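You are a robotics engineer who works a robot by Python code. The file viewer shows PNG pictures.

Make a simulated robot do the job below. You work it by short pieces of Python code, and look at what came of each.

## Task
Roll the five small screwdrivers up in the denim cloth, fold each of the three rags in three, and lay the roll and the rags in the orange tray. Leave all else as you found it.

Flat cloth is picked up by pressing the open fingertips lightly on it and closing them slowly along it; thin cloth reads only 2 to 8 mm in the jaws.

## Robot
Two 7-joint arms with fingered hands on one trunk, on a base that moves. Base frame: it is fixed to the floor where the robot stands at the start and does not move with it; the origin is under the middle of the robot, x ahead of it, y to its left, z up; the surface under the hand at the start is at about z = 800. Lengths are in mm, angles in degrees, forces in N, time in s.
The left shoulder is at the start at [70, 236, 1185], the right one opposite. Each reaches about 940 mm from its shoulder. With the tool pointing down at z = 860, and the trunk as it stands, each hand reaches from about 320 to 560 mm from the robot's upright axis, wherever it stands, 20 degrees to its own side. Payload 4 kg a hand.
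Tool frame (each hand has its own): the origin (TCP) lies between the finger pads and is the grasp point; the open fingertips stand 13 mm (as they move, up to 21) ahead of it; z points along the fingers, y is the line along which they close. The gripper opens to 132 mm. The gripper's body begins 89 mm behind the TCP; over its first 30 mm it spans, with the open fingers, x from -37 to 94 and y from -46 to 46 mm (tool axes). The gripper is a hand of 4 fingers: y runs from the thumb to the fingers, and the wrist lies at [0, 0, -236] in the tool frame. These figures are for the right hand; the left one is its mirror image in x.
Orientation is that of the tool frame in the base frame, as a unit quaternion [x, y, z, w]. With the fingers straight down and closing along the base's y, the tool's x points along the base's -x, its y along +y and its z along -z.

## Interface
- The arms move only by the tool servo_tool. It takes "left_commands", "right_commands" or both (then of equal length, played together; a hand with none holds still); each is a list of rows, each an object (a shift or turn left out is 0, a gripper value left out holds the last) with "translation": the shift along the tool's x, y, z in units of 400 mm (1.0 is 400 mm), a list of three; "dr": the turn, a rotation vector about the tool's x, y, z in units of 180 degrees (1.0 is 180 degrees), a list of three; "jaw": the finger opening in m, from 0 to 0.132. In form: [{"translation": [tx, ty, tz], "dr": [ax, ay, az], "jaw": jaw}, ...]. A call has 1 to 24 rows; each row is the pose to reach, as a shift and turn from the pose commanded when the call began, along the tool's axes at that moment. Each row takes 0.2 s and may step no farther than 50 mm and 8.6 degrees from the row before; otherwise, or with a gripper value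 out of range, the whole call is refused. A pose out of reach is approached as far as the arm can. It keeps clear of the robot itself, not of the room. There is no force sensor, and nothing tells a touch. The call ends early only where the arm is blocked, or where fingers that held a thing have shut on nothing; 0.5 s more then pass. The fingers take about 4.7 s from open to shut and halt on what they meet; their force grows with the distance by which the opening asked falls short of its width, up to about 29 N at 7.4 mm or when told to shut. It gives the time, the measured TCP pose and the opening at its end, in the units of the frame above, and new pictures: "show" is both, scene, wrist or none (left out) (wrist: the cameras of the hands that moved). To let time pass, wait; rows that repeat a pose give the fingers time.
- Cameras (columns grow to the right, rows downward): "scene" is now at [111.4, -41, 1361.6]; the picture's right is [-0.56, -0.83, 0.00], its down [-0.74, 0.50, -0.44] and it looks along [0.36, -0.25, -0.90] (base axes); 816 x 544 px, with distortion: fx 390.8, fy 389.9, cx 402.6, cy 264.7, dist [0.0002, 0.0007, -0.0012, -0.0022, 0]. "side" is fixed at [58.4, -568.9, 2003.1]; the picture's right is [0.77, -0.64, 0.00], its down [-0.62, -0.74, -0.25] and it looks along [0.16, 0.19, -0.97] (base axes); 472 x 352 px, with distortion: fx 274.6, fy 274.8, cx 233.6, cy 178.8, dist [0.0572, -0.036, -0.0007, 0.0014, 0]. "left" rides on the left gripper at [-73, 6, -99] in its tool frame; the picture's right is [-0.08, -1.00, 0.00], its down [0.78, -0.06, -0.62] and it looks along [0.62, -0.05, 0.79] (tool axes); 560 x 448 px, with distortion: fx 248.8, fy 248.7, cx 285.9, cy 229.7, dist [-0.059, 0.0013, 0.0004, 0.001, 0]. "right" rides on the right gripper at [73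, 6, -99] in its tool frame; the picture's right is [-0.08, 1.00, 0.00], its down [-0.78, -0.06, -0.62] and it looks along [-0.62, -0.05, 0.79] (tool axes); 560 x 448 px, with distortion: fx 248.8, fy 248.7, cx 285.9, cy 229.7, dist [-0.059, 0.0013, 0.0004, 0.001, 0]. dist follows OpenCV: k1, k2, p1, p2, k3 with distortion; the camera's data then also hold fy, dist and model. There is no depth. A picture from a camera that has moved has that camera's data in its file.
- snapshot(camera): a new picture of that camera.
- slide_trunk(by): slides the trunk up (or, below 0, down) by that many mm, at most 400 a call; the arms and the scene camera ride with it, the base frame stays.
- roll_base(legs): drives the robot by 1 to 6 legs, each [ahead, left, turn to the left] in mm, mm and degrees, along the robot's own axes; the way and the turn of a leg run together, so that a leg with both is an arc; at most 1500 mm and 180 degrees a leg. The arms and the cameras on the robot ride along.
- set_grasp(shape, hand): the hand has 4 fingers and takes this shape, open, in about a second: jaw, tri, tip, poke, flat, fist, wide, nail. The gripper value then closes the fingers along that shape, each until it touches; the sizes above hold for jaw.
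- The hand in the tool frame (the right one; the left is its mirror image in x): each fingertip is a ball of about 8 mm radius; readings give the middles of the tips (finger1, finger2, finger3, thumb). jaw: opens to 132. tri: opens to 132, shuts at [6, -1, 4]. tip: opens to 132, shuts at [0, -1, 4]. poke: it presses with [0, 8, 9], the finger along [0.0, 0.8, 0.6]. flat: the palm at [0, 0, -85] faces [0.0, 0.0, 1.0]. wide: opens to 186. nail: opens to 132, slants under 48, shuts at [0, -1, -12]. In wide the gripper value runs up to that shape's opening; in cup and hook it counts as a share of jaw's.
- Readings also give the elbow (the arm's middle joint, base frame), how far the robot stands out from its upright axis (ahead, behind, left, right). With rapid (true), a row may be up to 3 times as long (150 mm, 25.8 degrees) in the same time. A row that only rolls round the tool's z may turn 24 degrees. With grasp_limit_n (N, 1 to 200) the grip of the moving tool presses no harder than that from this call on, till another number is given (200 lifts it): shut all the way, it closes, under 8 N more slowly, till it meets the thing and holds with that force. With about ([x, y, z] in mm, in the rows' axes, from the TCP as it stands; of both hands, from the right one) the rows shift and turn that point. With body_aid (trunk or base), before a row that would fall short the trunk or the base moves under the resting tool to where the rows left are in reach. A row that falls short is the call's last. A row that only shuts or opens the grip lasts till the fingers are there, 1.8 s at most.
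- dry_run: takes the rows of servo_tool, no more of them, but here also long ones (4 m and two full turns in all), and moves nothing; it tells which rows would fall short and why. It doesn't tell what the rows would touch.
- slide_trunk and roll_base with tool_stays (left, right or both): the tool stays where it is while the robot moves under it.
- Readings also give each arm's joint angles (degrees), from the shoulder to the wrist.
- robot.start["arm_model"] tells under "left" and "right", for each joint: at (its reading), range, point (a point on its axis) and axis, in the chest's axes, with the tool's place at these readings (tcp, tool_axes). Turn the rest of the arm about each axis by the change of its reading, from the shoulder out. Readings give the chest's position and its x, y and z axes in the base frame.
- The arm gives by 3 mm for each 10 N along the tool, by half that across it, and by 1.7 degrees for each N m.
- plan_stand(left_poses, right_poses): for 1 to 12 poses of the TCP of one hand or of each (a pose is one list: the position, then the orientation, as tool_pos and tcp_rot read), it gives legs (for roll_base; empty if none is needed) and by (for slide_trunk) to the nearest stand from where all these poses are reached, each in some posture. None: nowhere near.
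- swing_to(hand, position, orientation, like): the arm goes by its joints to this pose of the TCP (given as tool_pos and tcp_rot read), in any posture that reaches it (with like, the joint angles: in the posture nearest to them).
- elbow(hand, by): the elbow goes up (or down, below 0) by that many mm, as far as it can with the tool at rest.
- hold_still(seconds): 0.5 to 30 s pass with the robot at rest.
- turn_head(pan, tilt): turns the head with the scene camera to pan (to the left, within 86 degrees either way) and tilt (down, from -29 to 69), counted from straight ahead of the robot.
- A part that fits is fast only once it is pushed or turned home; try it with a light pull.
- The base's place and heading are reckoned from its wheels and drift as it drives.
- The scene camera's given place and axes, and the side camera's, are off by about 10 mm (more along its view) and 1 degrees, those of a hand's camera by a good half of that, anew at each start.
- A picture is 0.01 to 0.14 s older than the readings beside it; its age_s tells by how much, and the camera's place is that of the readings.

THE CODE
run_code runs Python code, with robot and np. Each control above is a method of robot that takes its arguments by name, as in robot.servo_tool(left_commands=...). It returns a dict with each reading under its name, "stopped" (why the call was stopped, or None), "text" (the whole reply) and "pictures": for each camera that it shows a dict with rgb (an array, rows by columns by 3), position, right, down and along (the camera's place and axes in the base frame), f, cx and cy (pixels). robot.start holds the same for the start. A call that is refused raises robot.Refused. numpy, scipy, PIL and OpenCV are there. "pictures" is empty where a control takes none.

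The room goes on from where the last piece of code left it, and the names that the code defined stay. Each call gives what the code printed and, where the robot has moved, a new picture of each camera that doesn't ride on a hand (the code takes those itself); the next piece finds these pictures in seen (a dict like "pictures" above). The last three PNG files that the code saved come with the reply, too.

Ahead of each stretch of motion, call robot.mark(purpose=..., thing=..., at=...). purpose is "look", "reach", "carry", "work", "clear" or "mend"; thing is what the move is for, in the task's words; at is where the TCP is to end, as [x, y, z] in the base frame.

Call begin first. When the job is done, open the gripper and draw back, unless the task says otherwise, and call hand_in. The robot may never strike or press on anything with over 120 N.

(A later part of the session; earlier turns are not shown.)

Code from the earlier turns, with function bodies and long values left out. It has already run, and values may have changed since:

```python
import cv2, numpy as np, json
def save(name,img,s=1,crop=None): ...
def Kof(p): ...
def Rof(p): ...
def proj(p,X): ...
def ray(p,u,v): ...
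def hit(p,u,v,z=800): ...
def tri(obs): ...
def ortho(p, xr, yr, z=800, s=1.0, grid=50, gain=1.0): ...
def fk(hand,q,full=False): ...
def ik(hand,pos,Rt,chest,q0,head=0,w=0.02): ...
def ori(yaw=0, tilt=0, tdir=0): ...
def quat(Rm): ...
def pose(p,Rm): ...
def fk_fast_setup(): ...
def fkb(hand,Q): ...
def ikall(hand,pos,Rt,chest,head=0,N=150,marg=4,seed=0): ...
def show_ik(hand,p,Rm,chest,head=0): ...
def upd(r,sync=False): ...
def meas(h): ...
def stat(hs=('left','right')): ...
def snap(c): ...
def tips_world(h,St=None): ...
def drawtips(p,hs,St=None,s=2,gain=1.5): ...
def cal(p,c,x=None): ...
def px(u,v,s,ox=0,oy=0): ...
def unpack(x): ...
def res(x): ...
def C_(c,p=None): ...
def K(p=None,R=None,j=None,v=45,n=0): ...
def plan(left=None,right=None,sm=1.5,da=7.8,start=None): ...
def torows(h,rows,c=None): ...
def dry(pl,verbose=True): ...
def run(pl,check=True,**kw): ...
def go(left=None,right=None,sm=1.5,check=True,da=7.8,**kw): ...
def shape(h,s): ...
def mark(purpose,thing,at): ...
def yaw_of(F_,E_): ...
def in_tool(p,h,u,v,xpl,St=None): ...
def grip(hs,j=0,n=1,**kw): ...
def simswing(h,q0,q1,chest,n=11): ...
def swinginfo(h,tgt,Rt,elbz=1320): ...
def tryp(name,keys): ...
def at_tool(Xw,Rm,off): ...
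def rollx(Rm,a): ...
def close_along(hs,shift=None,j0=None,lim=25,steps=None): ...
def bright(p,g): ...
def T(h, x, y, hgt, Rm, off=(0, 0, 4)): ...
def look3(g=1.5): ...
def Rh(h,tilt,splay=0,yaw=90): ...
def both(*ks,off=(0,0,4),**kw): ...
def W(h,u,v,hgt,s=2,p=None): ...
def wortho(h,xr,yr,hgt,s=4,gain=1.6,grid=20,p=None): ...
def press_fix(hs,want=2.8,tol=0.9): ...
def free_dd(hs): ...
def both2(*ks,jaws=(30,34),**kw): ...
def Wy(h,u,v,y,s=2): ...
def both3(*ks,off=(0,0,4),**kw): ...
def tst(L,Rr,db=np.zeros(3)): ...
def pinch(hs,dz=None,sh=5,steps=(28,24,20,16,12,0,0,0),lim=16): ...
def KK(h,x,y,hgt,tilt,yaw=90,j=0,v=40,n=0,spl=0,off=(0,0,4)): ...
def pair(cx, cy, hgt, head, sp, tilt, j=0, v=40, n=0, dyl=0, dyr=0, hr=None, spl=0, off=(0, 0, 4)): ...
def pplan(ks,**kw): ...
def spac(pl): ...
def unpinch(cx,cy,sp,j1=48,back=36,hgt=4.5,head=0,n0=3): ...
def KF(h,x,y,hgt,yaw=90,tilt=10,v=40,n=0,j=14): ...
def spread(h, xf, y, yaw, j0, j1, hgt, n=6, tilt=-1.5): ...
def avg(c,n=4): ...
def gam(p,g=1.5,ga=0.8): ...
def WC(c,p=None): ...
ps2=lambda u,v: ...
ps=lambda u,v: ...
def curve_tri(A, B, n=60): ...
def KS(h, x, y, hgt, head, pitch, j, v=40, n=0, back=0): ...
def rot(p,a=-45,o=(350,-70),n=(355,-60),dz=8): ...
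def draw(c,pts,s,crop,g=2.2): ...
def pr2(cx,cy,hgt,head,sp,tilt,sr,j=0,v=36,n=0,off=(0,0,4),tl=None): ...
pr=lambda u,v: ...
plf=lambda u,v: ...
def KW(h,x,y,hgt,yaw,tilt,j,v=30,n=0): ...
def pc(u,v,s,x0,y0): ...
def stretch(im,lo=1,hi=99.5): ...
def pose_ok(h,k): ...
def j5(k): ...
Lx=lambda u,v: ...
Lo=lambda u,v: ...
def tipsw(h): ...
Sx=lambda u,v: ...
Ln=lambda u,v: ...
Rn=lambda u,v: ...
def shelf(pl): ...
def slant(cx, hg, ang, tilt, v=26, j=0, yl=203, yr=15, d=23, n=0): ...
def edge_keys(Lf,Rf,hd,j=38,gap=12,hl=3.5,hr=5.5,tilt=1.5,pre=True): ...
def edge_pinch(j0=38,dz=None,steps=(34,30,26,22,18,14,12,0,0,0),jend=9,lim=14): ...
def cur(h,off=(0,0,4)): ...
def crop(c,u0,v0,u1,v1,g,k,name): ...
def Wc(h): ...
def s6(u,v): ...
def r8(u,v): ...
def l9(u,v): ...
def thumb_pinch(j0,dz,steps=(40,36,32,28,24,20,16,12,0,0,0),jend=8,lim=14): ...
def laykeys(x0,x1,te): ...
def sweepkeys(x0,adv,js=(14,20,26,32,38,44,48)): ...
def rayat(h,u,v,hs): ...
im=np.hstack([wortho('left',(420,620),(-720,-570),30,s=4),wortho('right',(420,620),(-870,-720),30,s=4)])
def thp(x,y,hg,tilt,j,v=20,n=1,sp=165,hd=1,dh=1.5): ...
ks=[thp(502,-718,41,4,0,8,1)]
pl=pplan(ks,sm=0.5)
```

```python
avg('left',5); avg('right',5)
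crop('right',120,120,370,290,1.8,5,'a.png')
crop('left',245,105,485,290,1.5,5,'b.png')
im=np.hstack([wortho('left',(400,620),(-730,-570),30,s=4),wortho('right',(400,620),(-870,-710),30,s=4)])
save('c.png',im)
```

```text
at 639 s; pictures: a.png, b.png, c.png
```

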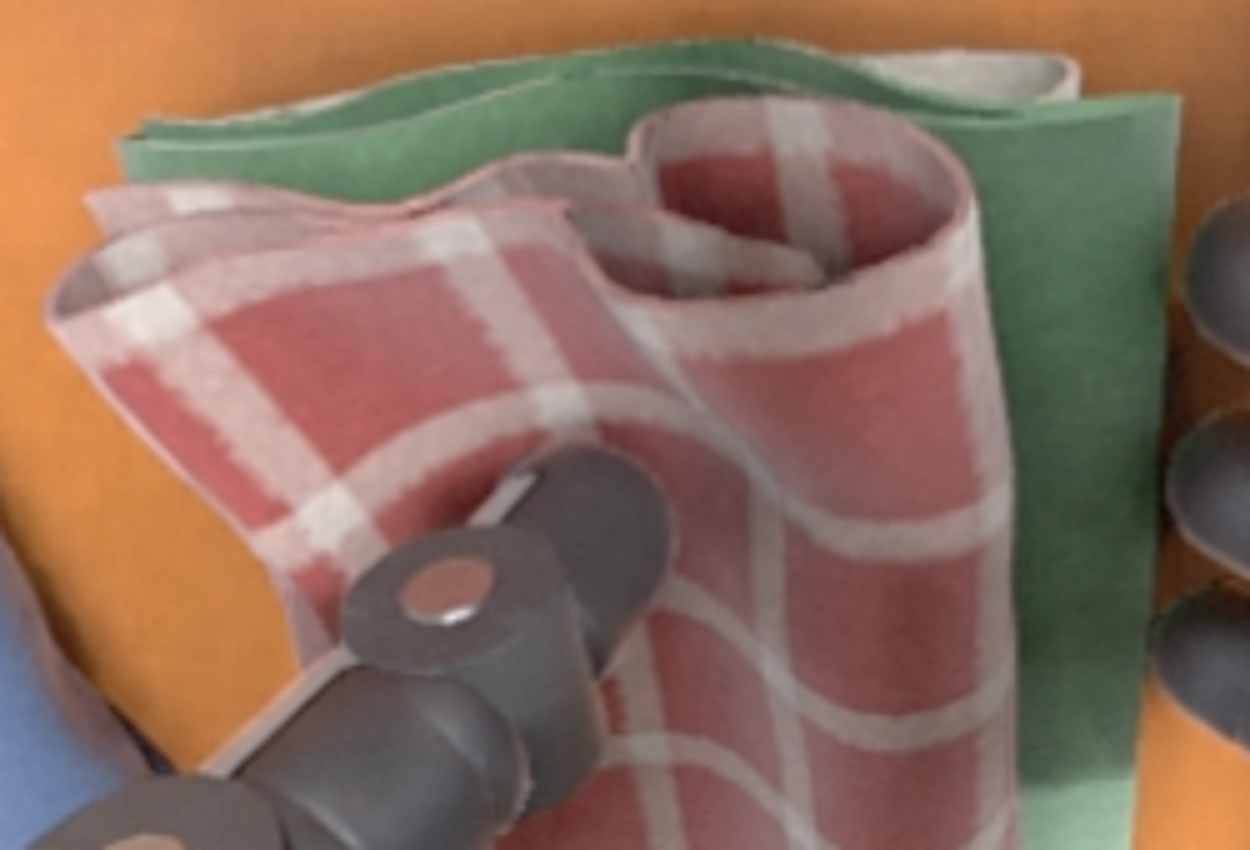

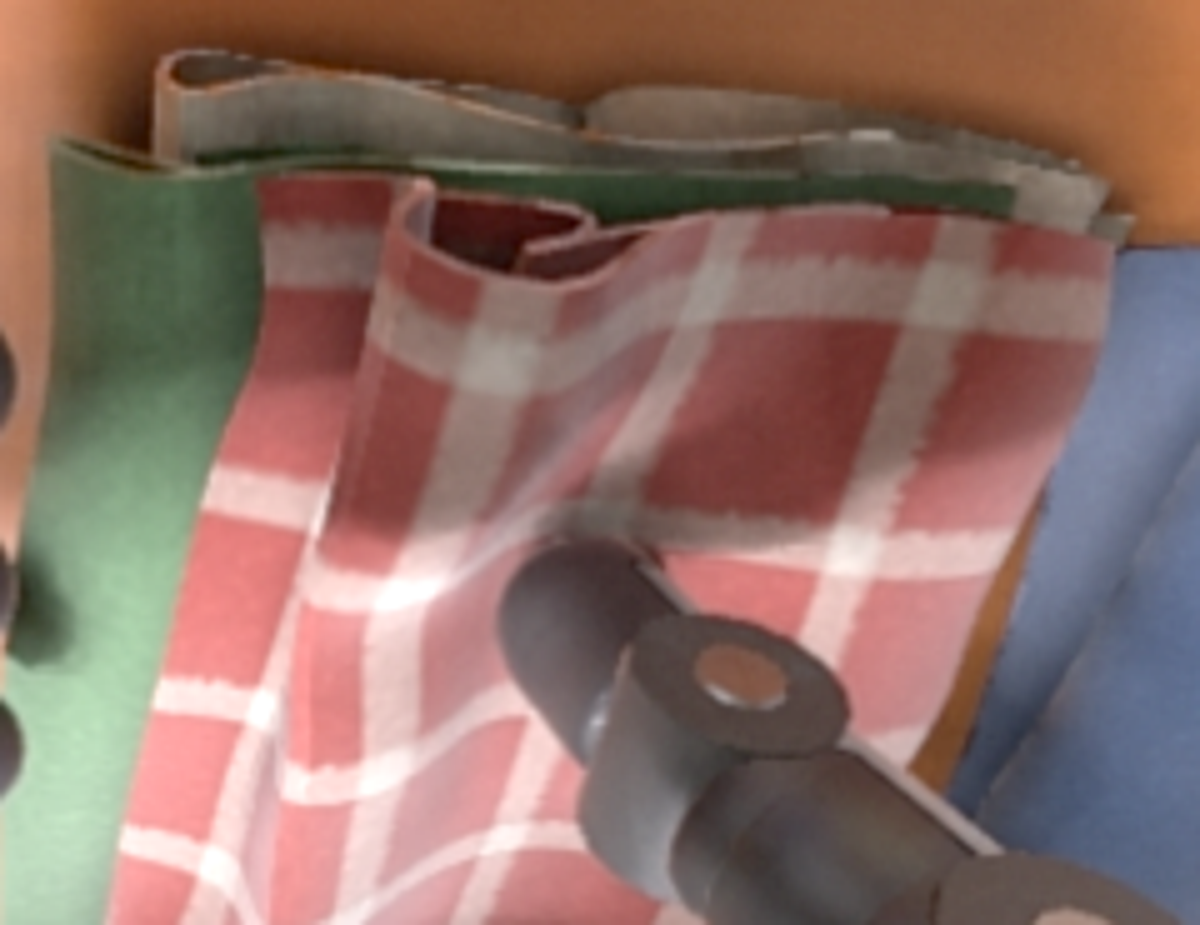

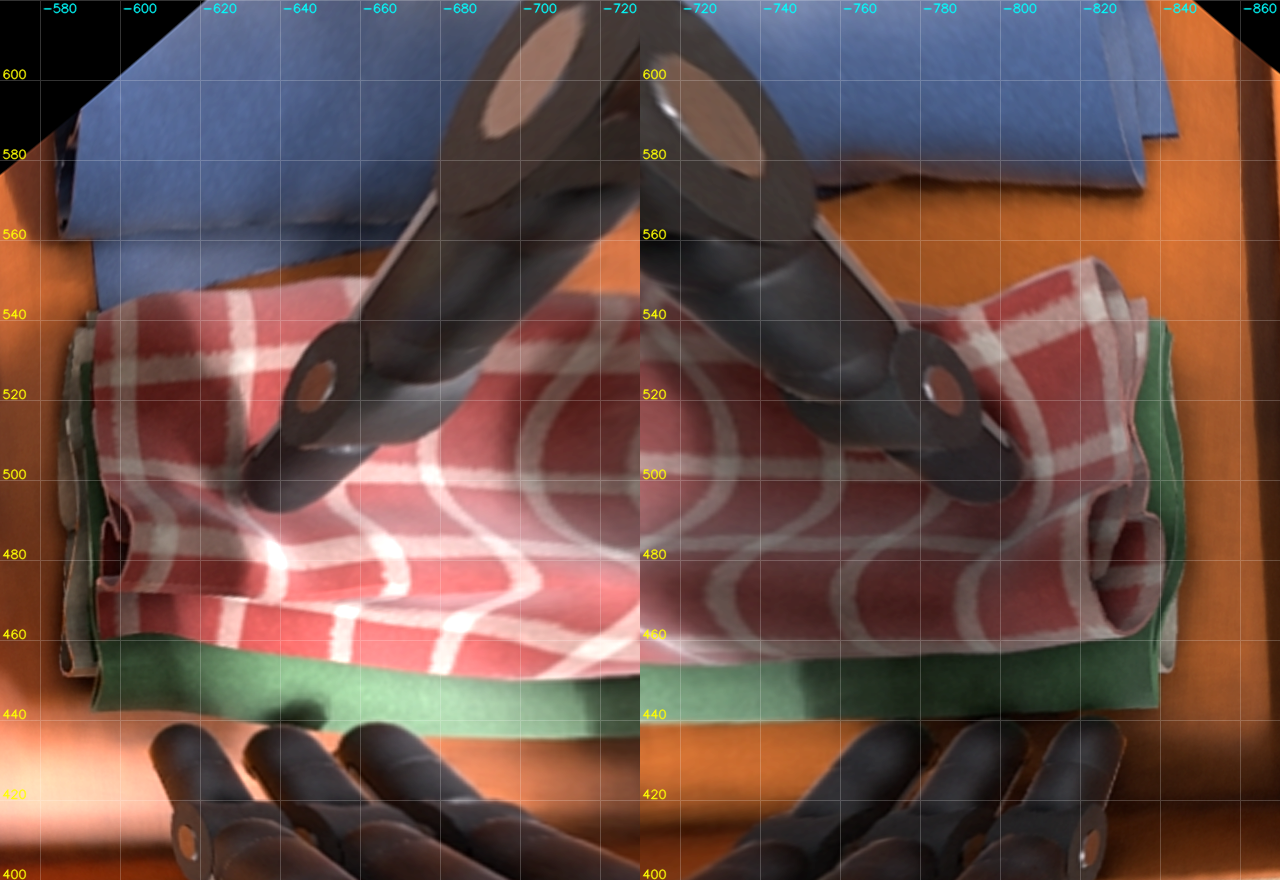

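```python
def tk(h,x,y,hg,tilt,j,v=20,n=0): return KK(h,x,y,hg,tilt,91,j,v,n,0,(0,-(j/2+8),4))
def sm_keys(h,xt,y,hg,j0,j1):
    ks=[tk(h,xt-8,y,hg+20,0,j0+10,14,1.5),tk(h,xt,y,hg+21,2,j0,14,2),tk(h,xt,y,hg,4,j0,9,0),tk(h,xt,y,hg,4,j0,9,0.5)]
    n=6
    for i in range(1,n+1):
        ks.append(tk(h,xt,y,hg,4+2.5*i/n,j0+(j1-j0)*i/n,20,1))
    ks.append(tk(h,xt,y,hg,6.5,j1,20,0.8))
    return ks
pl=plan(sm_keys('left',510,-636,36.5,30,58),sm_keys('right',512,-798,38,26,58),sm=0.6)
print(len(pl['left']),shelf(pl),dry(pl))
mark('work','red rag',(474,-798,842))
try: run(pl)
except RuntimeError as e: print(e)
stat(); print(tipsw('left')); print(tipsw('right'))
look3(1.6)
im=np.hstack([wortho('left',(400,620),(-730,-570),30,s=4),wortho('right',(400,620),(-870,-710),30,s=4)])
save('c.png',im)
```

```text
14 {'left': 108, 'right': 112} True
left pos [ 480.6 -639.5  843.5] d [0.1 0.4 0.4] dang 0.4 open 57.4 q [  99.    1. -123.   77.  -57.    9.  -14.] elb [ 300. -427. 1286.]
right pos [ 474.2 -794.8  839.7] d [-0.6  0.3  0.9] dang 0.3 open 56.6 q [  97.   28. -119.   94.  -62.   -2.  -22.] elb [  306. -1016.  1274.]
t 641.7 stopped None base [-103.7, -665.6, 3.2] chest [-97.7, -664.9, 1249.0]
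[[ 436.73766085 -614.431326    832.35787881]
 [ 437.47817958 -636.92401319  831.87761308]
 [ 437.44412933 -660.32338428  833.1259211 ]
 [ 510.76594535 -635.95368271  842.40433372]]
[[ 439.70557099 -821.47454613  832.75742595]
 [ 437.60391213 -798.80352992  833.4116842 ]
 [ 438.19343878 -775.89262275  833.3588548 ]
 [ 512.44864685 -797.65719674  844.32413602]]
at 642 s; pictures: scene, side, a.png, b.png, c.png
```

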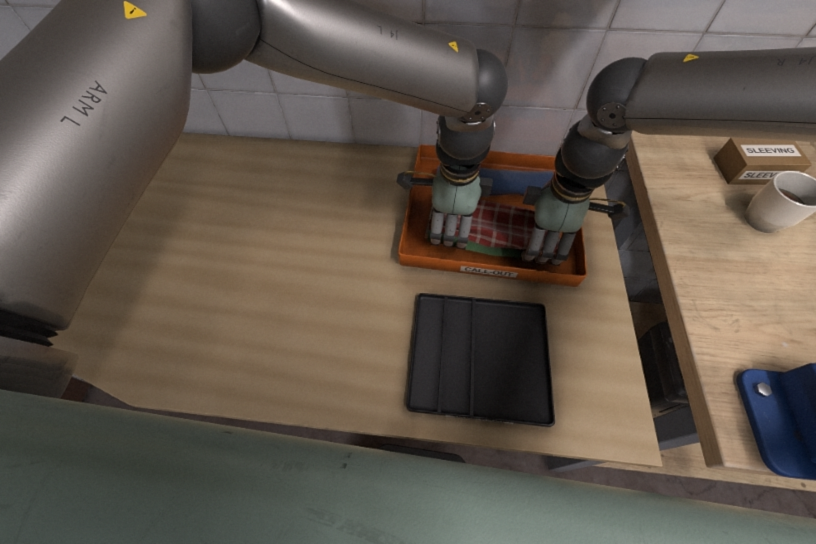

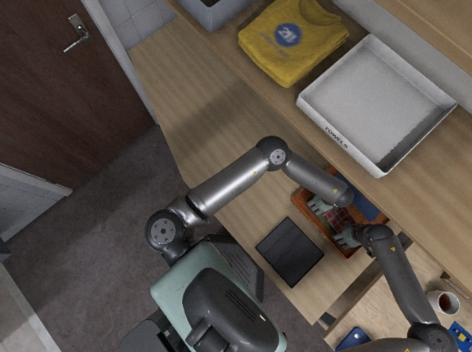

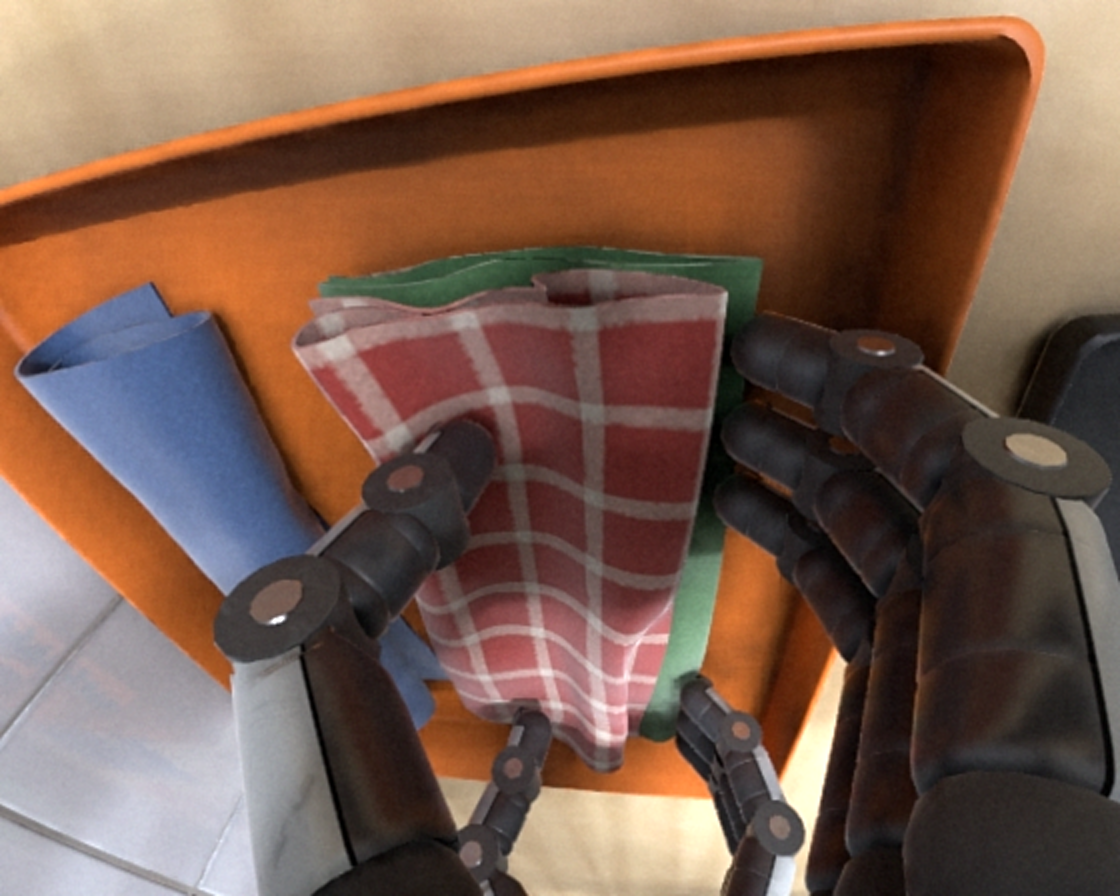

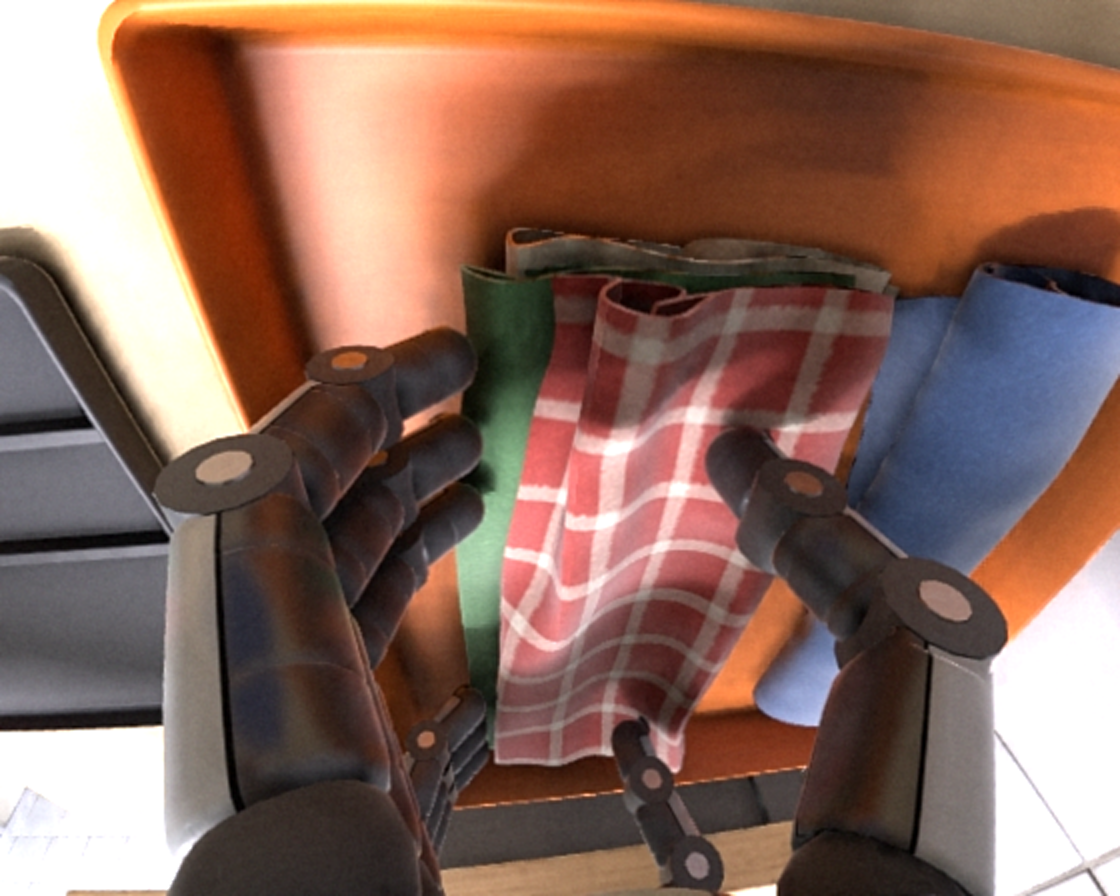

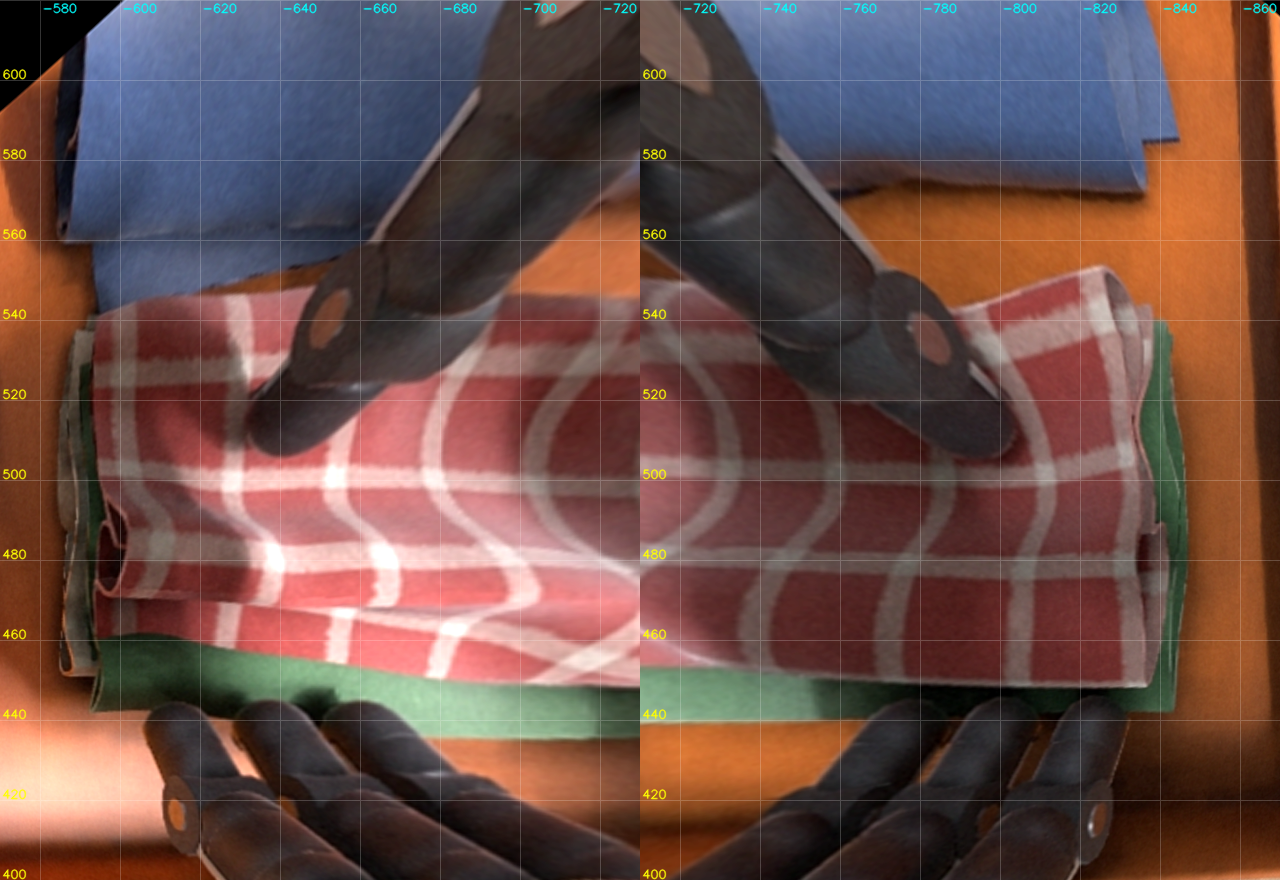

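```python
h='left'; xt,y,hg=510,-636,34
ks=[tk(h,xt,y,36,-4,46,20,2),tk(h,xt,y,36,-9,28,20,3.2),tk(h,xt,y,hg,10,28,20,3),tk(h,xt,y,hg,10,28,20,0.6)]
n=6
for i in range(1,n+1): ks.append(tk(h,xt,y,hg,10-1.0*i/n,28+(60-28)*i/n,20,1))
ks.append(tk(h,xt,y,hg,9,60,20,0.8))
pl=plan(ks,None,sm=0.6)
print(len(pl['left']),shelf(pl),dry(pl))
mark('work','red rag',(474,-638,838))
try: run(pl)
except RuntimeError as e: print(e)
stat(); print(tipsw('left'))
look3(1.6)
im=np.hstack([wortho('left',(400,620),(-730,-570),30,s=4),wortho('right',(400,620),(-870,-710),30,s=4)])
save('c.png',im)
```

```text
17 {'left': 127} True
left pos [ 479.2 -639.6  839.1] d [-0.3  0.4  0.3] dang 0.3 open 59.3 q [  98.    2. -122.   80.  -57.    4.  -12.] elb [ 301. -420. 1282.]
right pos [ 474.5 -794.2  839.4] d [-0.3  0.9  0.6] dang 0.3 open 57.0 q [  97.   28. -119.   94.  -62.   -2.  -22.] elb [  307. -1016.  1274.]
t 645.5 stopped None base [-103.7, -665.6, 3.2] chest [-97.6, -664.6, 1249.0]
[[ 433.68525459 -614.09266302  825.85785594]
 [ 435.16438147 -637.37252789  825.86652909]
 [ 435.09666333 -660.67696004  825.4205959 ]
 [ 509.86144091 -636.49760408  838.74301225]]
at 646 s; pictures: scene, side, a.png, b.png, c.png
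```

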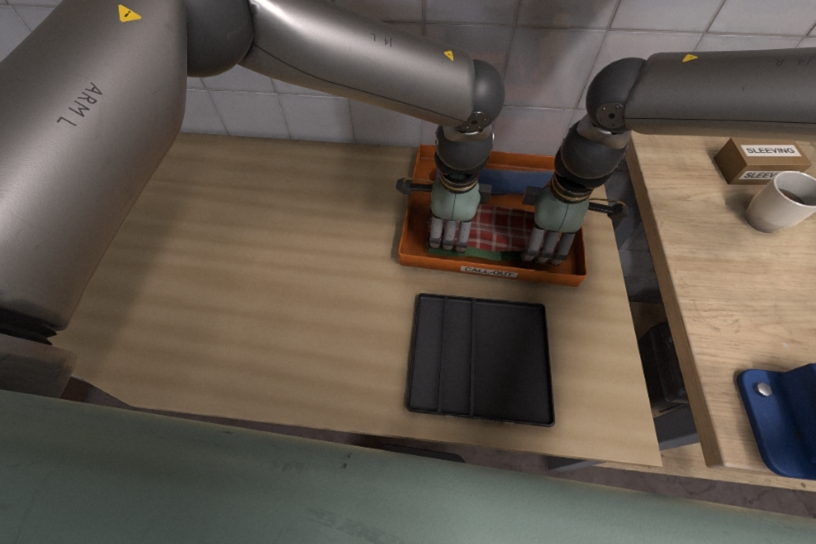

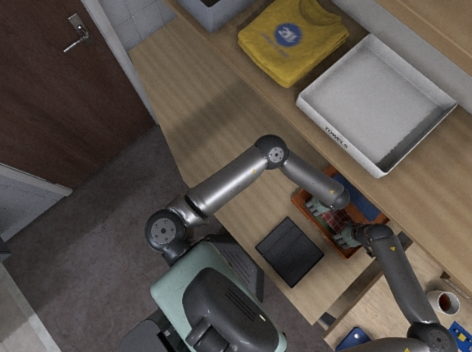

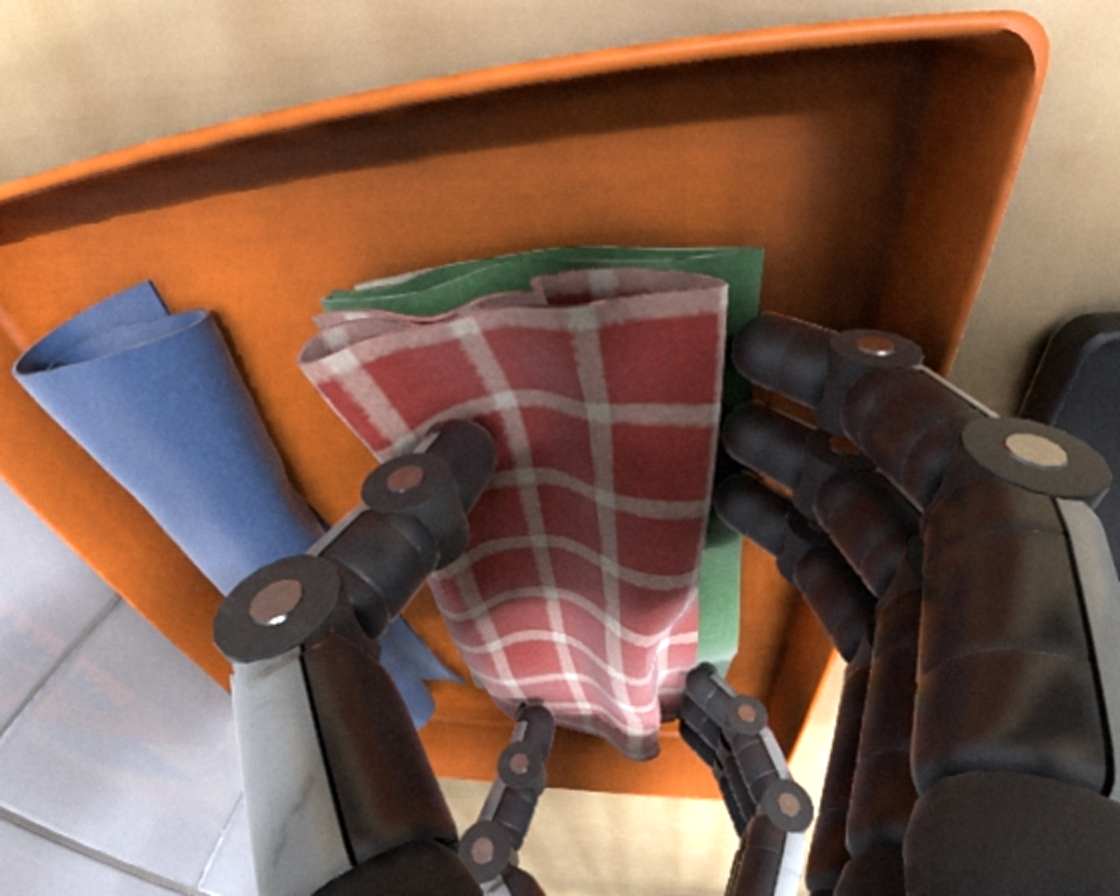

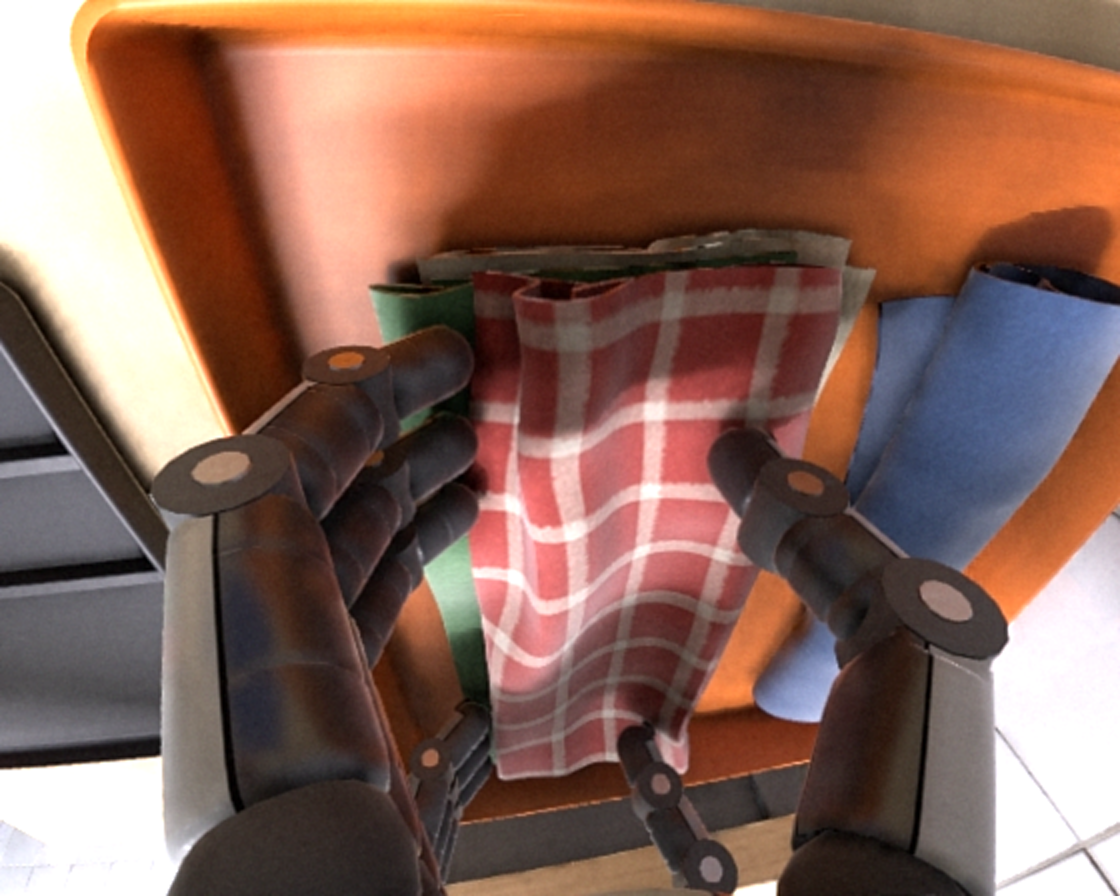

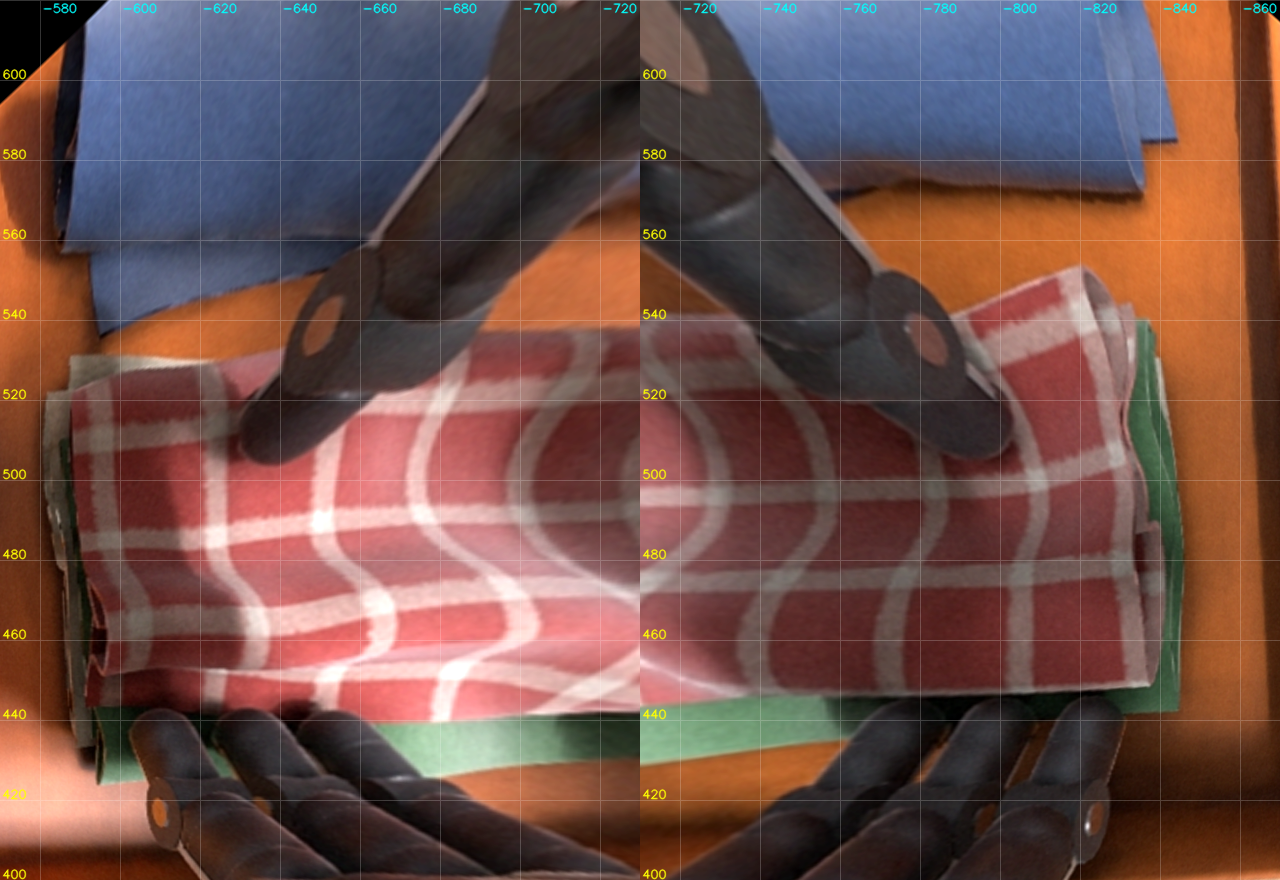

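```python
def fk(h,x,y,hg,tilt,j,v=20,n=0): return KK(h,x,y,hg,tilt,91,j,v,n,0,(0,(j/2+8),5))
h='left'; xf,y=445,-643
ks=[fk(h,437,-638,38,7,56,12,1.5),fk(h,xf-1,y,40,7,26,12,5),fk(h,xf,y,17.5,7.5,26,8,0),fk(h,xf,y,17.5,7.5,26,8,0.6)]
n=6
for i in range(1,n+1):
    j=26+(56-26)*i/n; ks.append(fk(h,xf,y,17.5,np.degrees(np.arcsin(5.5/(j+16))),j,20,1))
ks.append(fk(h,xf,y,17.5,4.4,56,20,0.8))
pl=plan(ks,None,sm=0.6)
print(len(pl['left']),shelf(pl),dry(pl))
mark('mend','red rag',(482,-646,830))
try: run(pl)
except RuntimeError as e: print(e)
stat(); print(tipsw('left'))
look3(1.6)
im=np.hstack([wortho('left',(400,620),(-730,-570),25,s=4),wortho('right',(400,620),(-870,-710),25,s=4)])
save('c.png',im)
```

```text
18 {'left': 123} True
left pos [ 488.1 -645.4  832.7] d [-0.1  0.3  0.7] dang 0.3 open 54.7 q [  96.   -1. -122.   71.  -59.   12.  -17.] elb [ 301. -440. 1270.]
right pos [ 474.6 -794.4  839.3] d [-0.2  0.7  0.5] dang 0.3 open 57.0 q [  97.   28. -119.   94.  -62.   -2.  -22.] elb [  307. -1016.  1274.]
t 649.4 stopped None base [-103.7, -665.6, 3.2] chest [-97.5, -664.9, 1249.0]
[[ 444.48127511 -619.77552912  822.01038738]
 [ 445.1859199  -642.76557546  822.31245505]
 [ 446.2985502  -666.24814404  822.64566235]
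 [ 517.40082863 -641.41890264  830.03990155]]
at 649 s; pictures: scene, side, a.png, b.png, c.png
```

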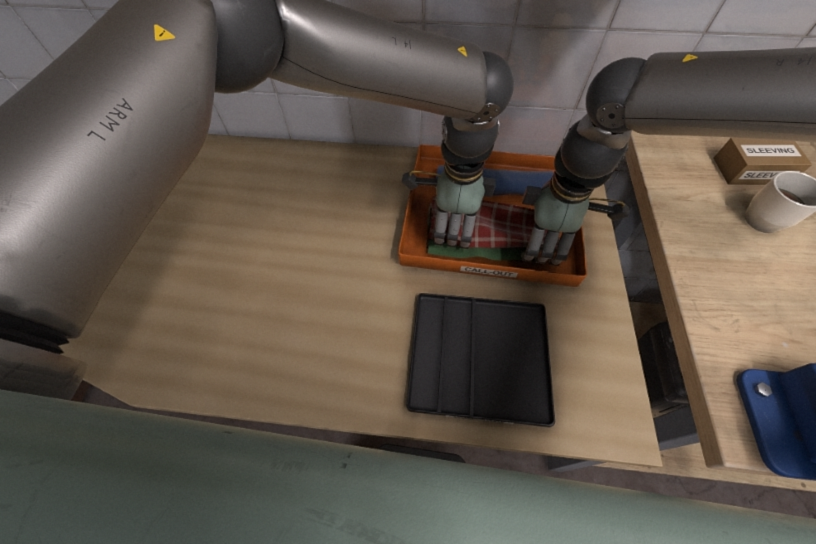

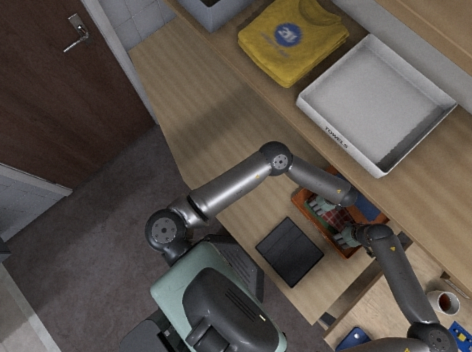

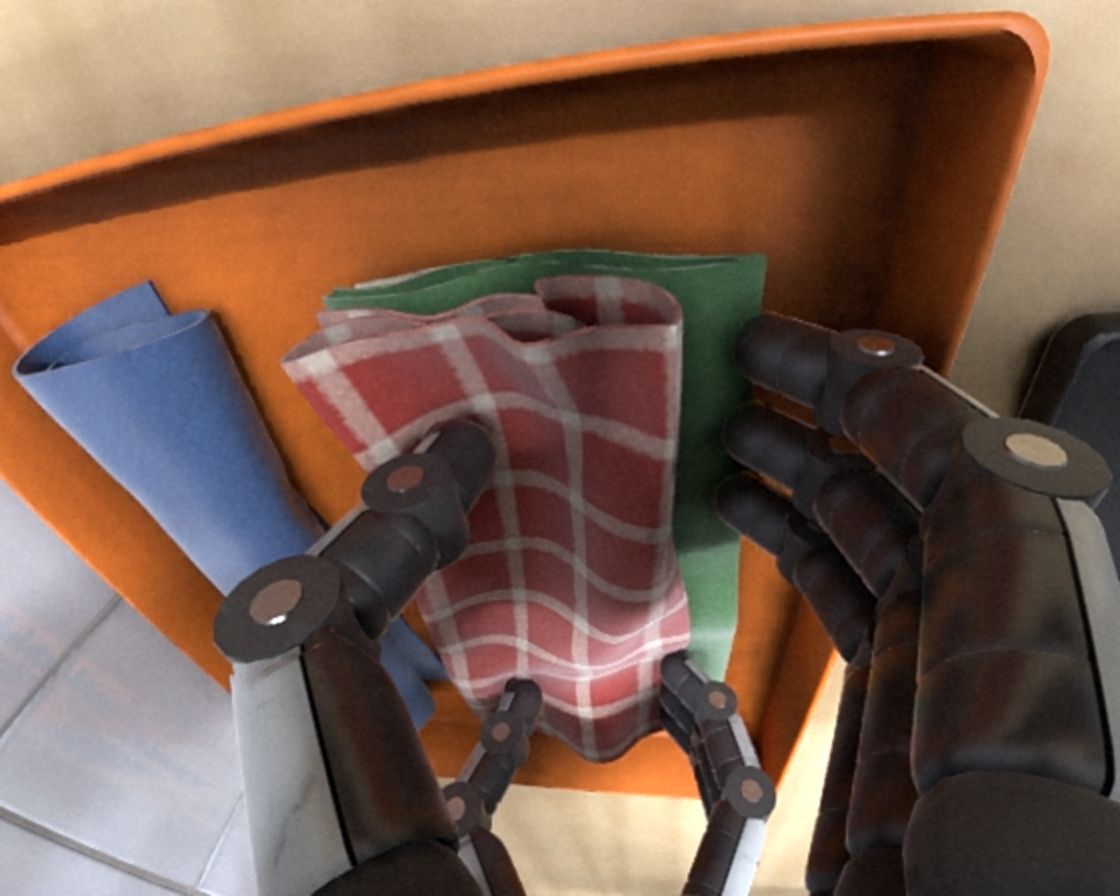

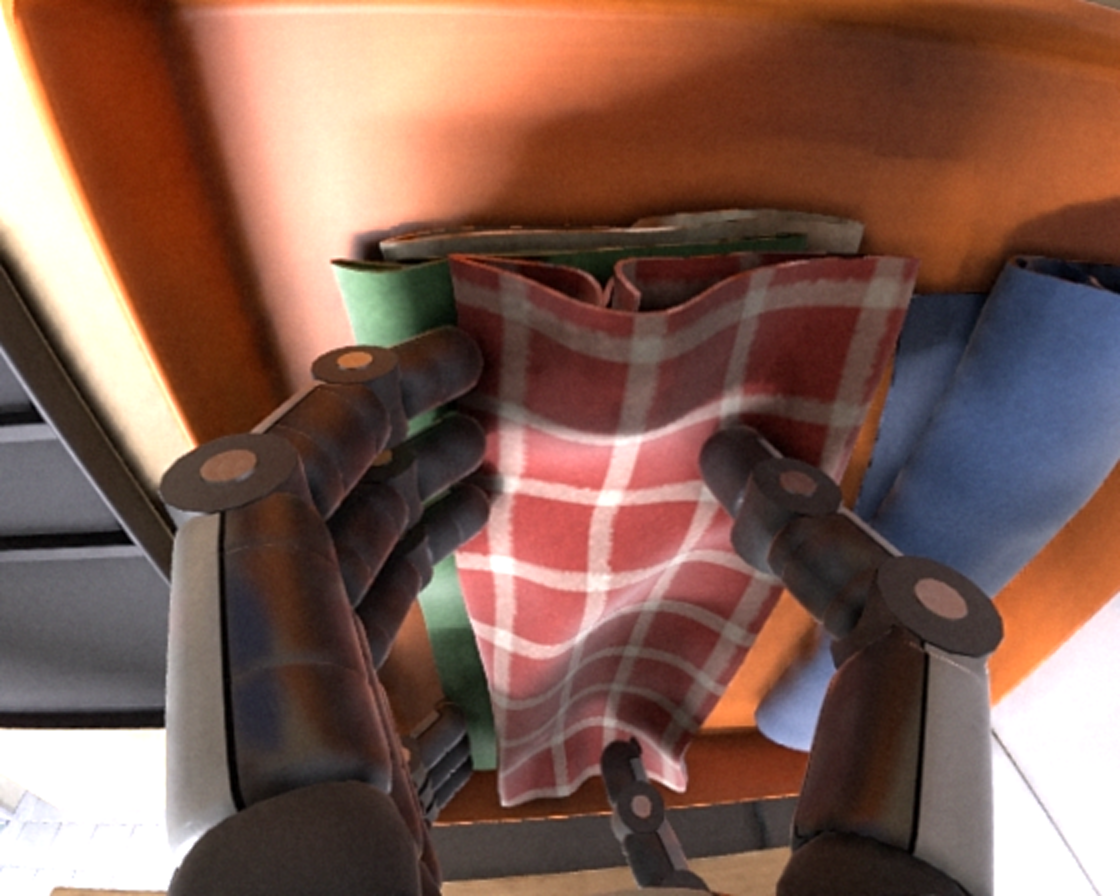

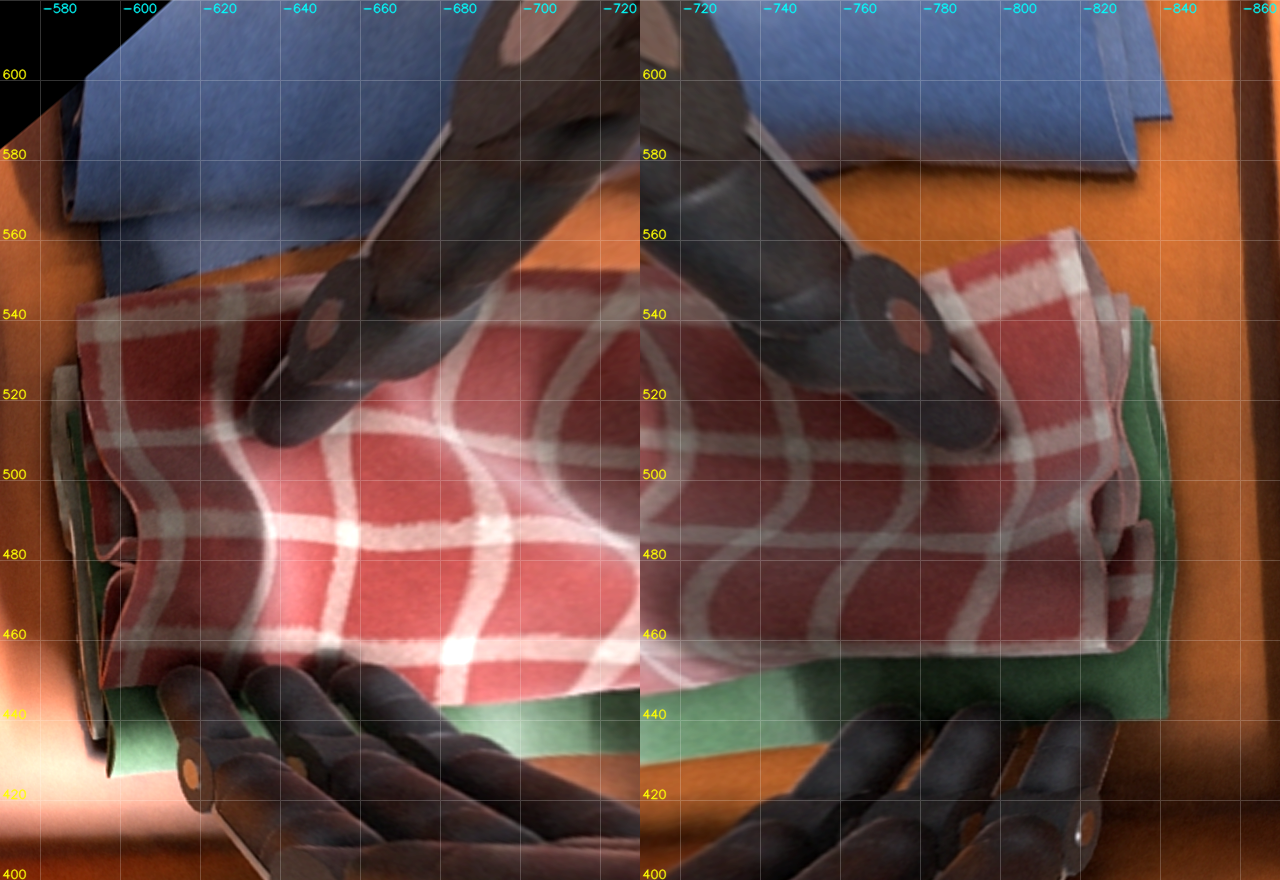

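```python
avg('left',8); avg('right',8)
crop('right',130,115,400,250,1.9,5,'a.png')
crop('left',155,95,470,220,2.2,4,'b.png')
avg('scene',6); crop('scene',400,150,620,290,2.2,5,'c.png')
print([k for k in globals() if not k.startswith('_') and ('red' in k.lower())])
```

```text
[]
at 649 s; pictures: a.png, b.png, c.png
```

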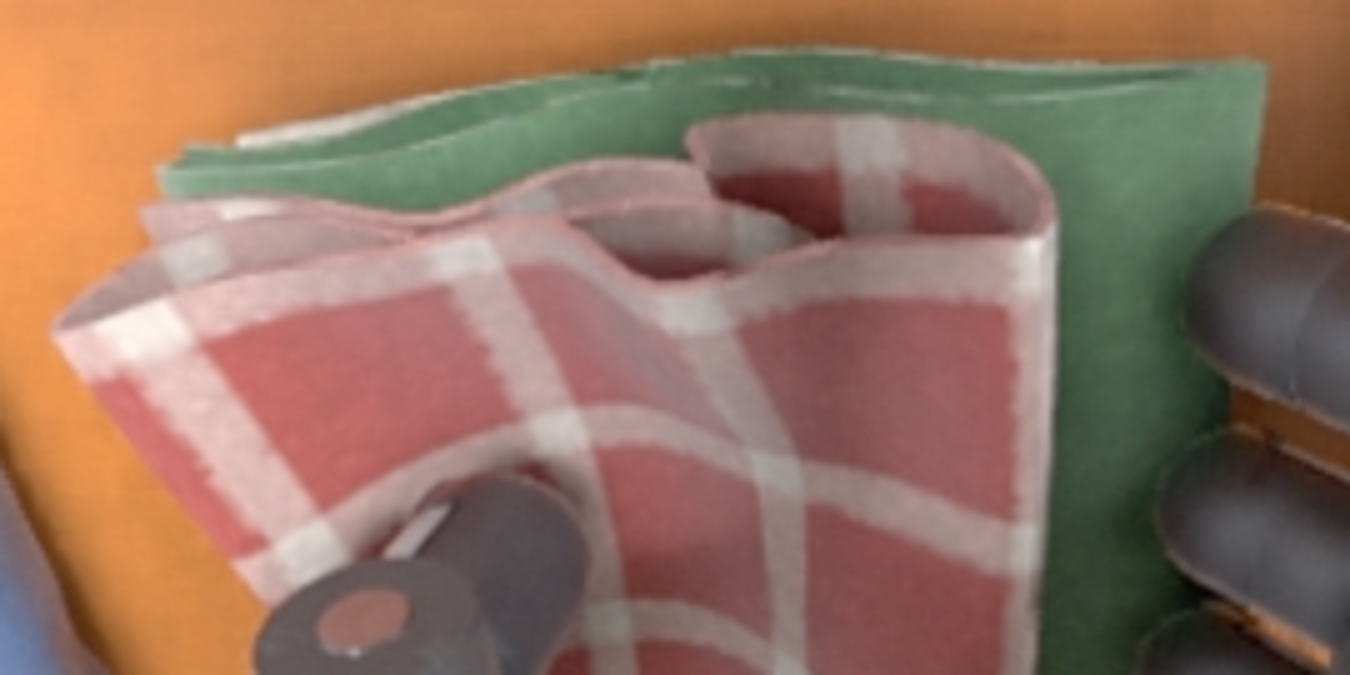

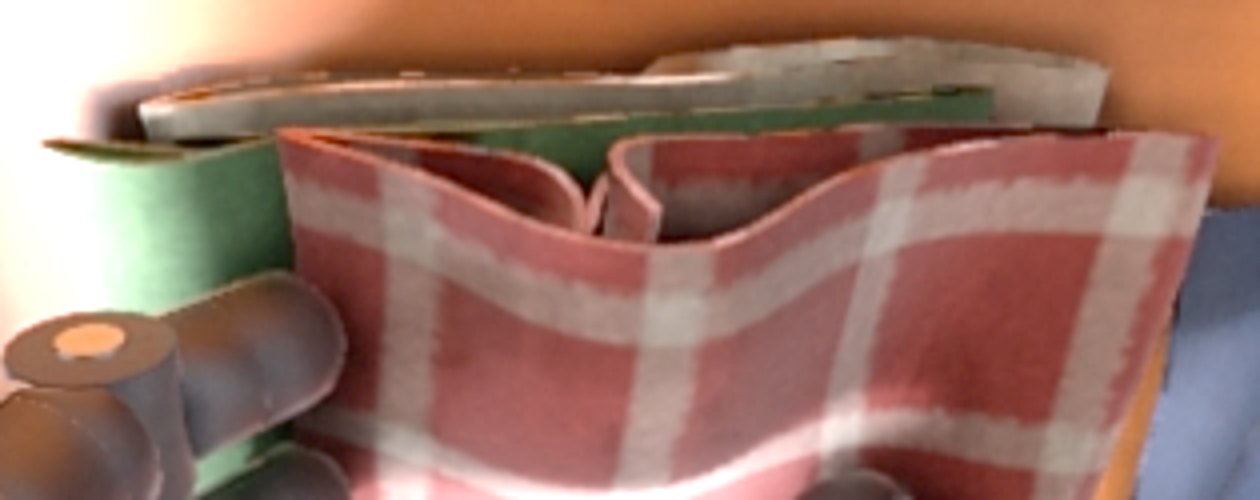

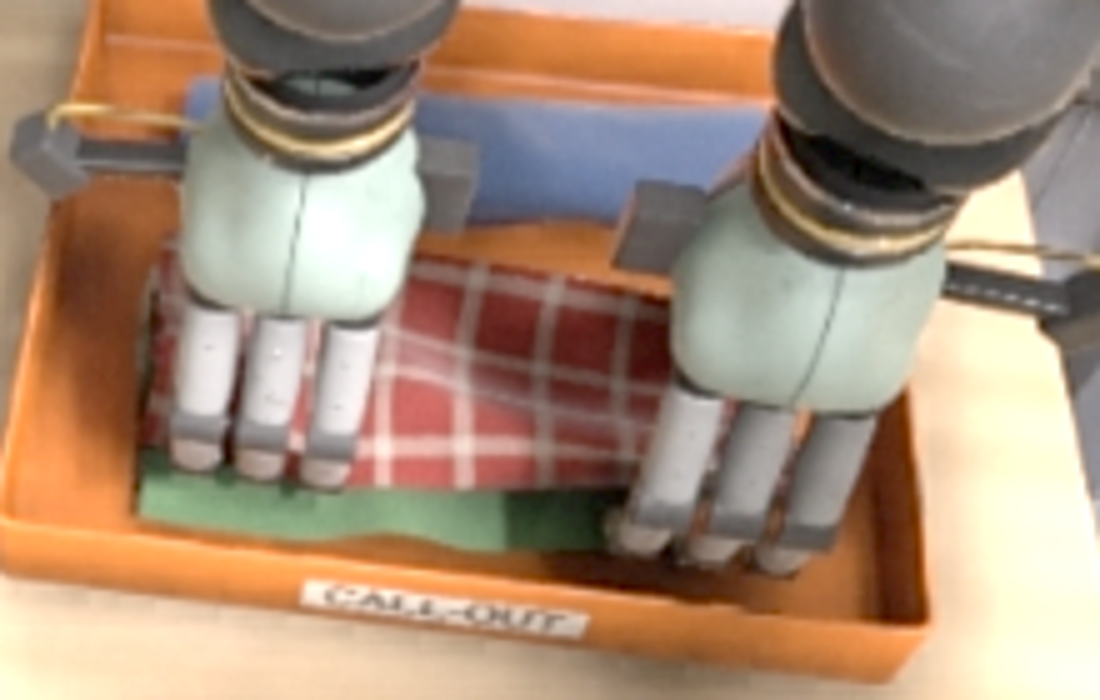

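```python
L=[tk('left',516,-642,46,4.4,56,12,1.5),tk('left',474,-640,53,4,22,12,6)]
R=[tk('right',512,-798,52,6,57,12,1.5),tk('right',481,-796,56,4,24,12,6)]
pl=plan(L,R,sm=0.8); print(len(pl['left']),shelf(pl),dry(pl))
mark('mend','red rag',(455,-640,858))
try: run(pl)
except RuntimeError as e: print(e)
stat(); print(tipsw('left')); print(tipsw('right'))
look3(1.6)
im=np.hstack([wortho('left',(400,620),(-730,-570),22,s=4),wortho('right',(400,620),(-870,-710),22,s=4)])
save('c.png',im)
```

```text
9 {'left': 113, 'right': 116} True
left pos [ 462.4 -642.8  862.4] d [-0.   0.8 -0.1] dang 0.2 open 21.7 q [ 100.    2. -119.   80.  -62.   10.  -13.] elb [ 299. -419. 1293.]
right pos [ 460.7 -792.2  860. ] d [-0.1  0.7  0.4] dang 0.2 open 22.4 q [  99.   28. -117.   96.  -65.    1.  -21.] elb [  304. -1018.  1285.]
t 651.6 stopped None base [-103.7, -665.6, 3.2] chest [-97.5, -664.7, 1249.0]
[[ 435.99213465 -617.55550598  853.28615249]
 [ 435.52841746 -640.56859212  853.10495486]
 [ 436.008175   -662.46229331  853.48663623]
 [ 475.43966402 -639.1203381   858.42331532]]
[[ 441.57086387 -818.80383616  856.6636836 ]
 [ 441.35432676 -796.3039649   857.56307501]
 [ 440.79157015 -773.21068134  856.23132459]
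 [ 482.49507471 -795.76217564  861.19698789]]
at 652 s; pictures: scene, side, a.png, b.png, c.png
```

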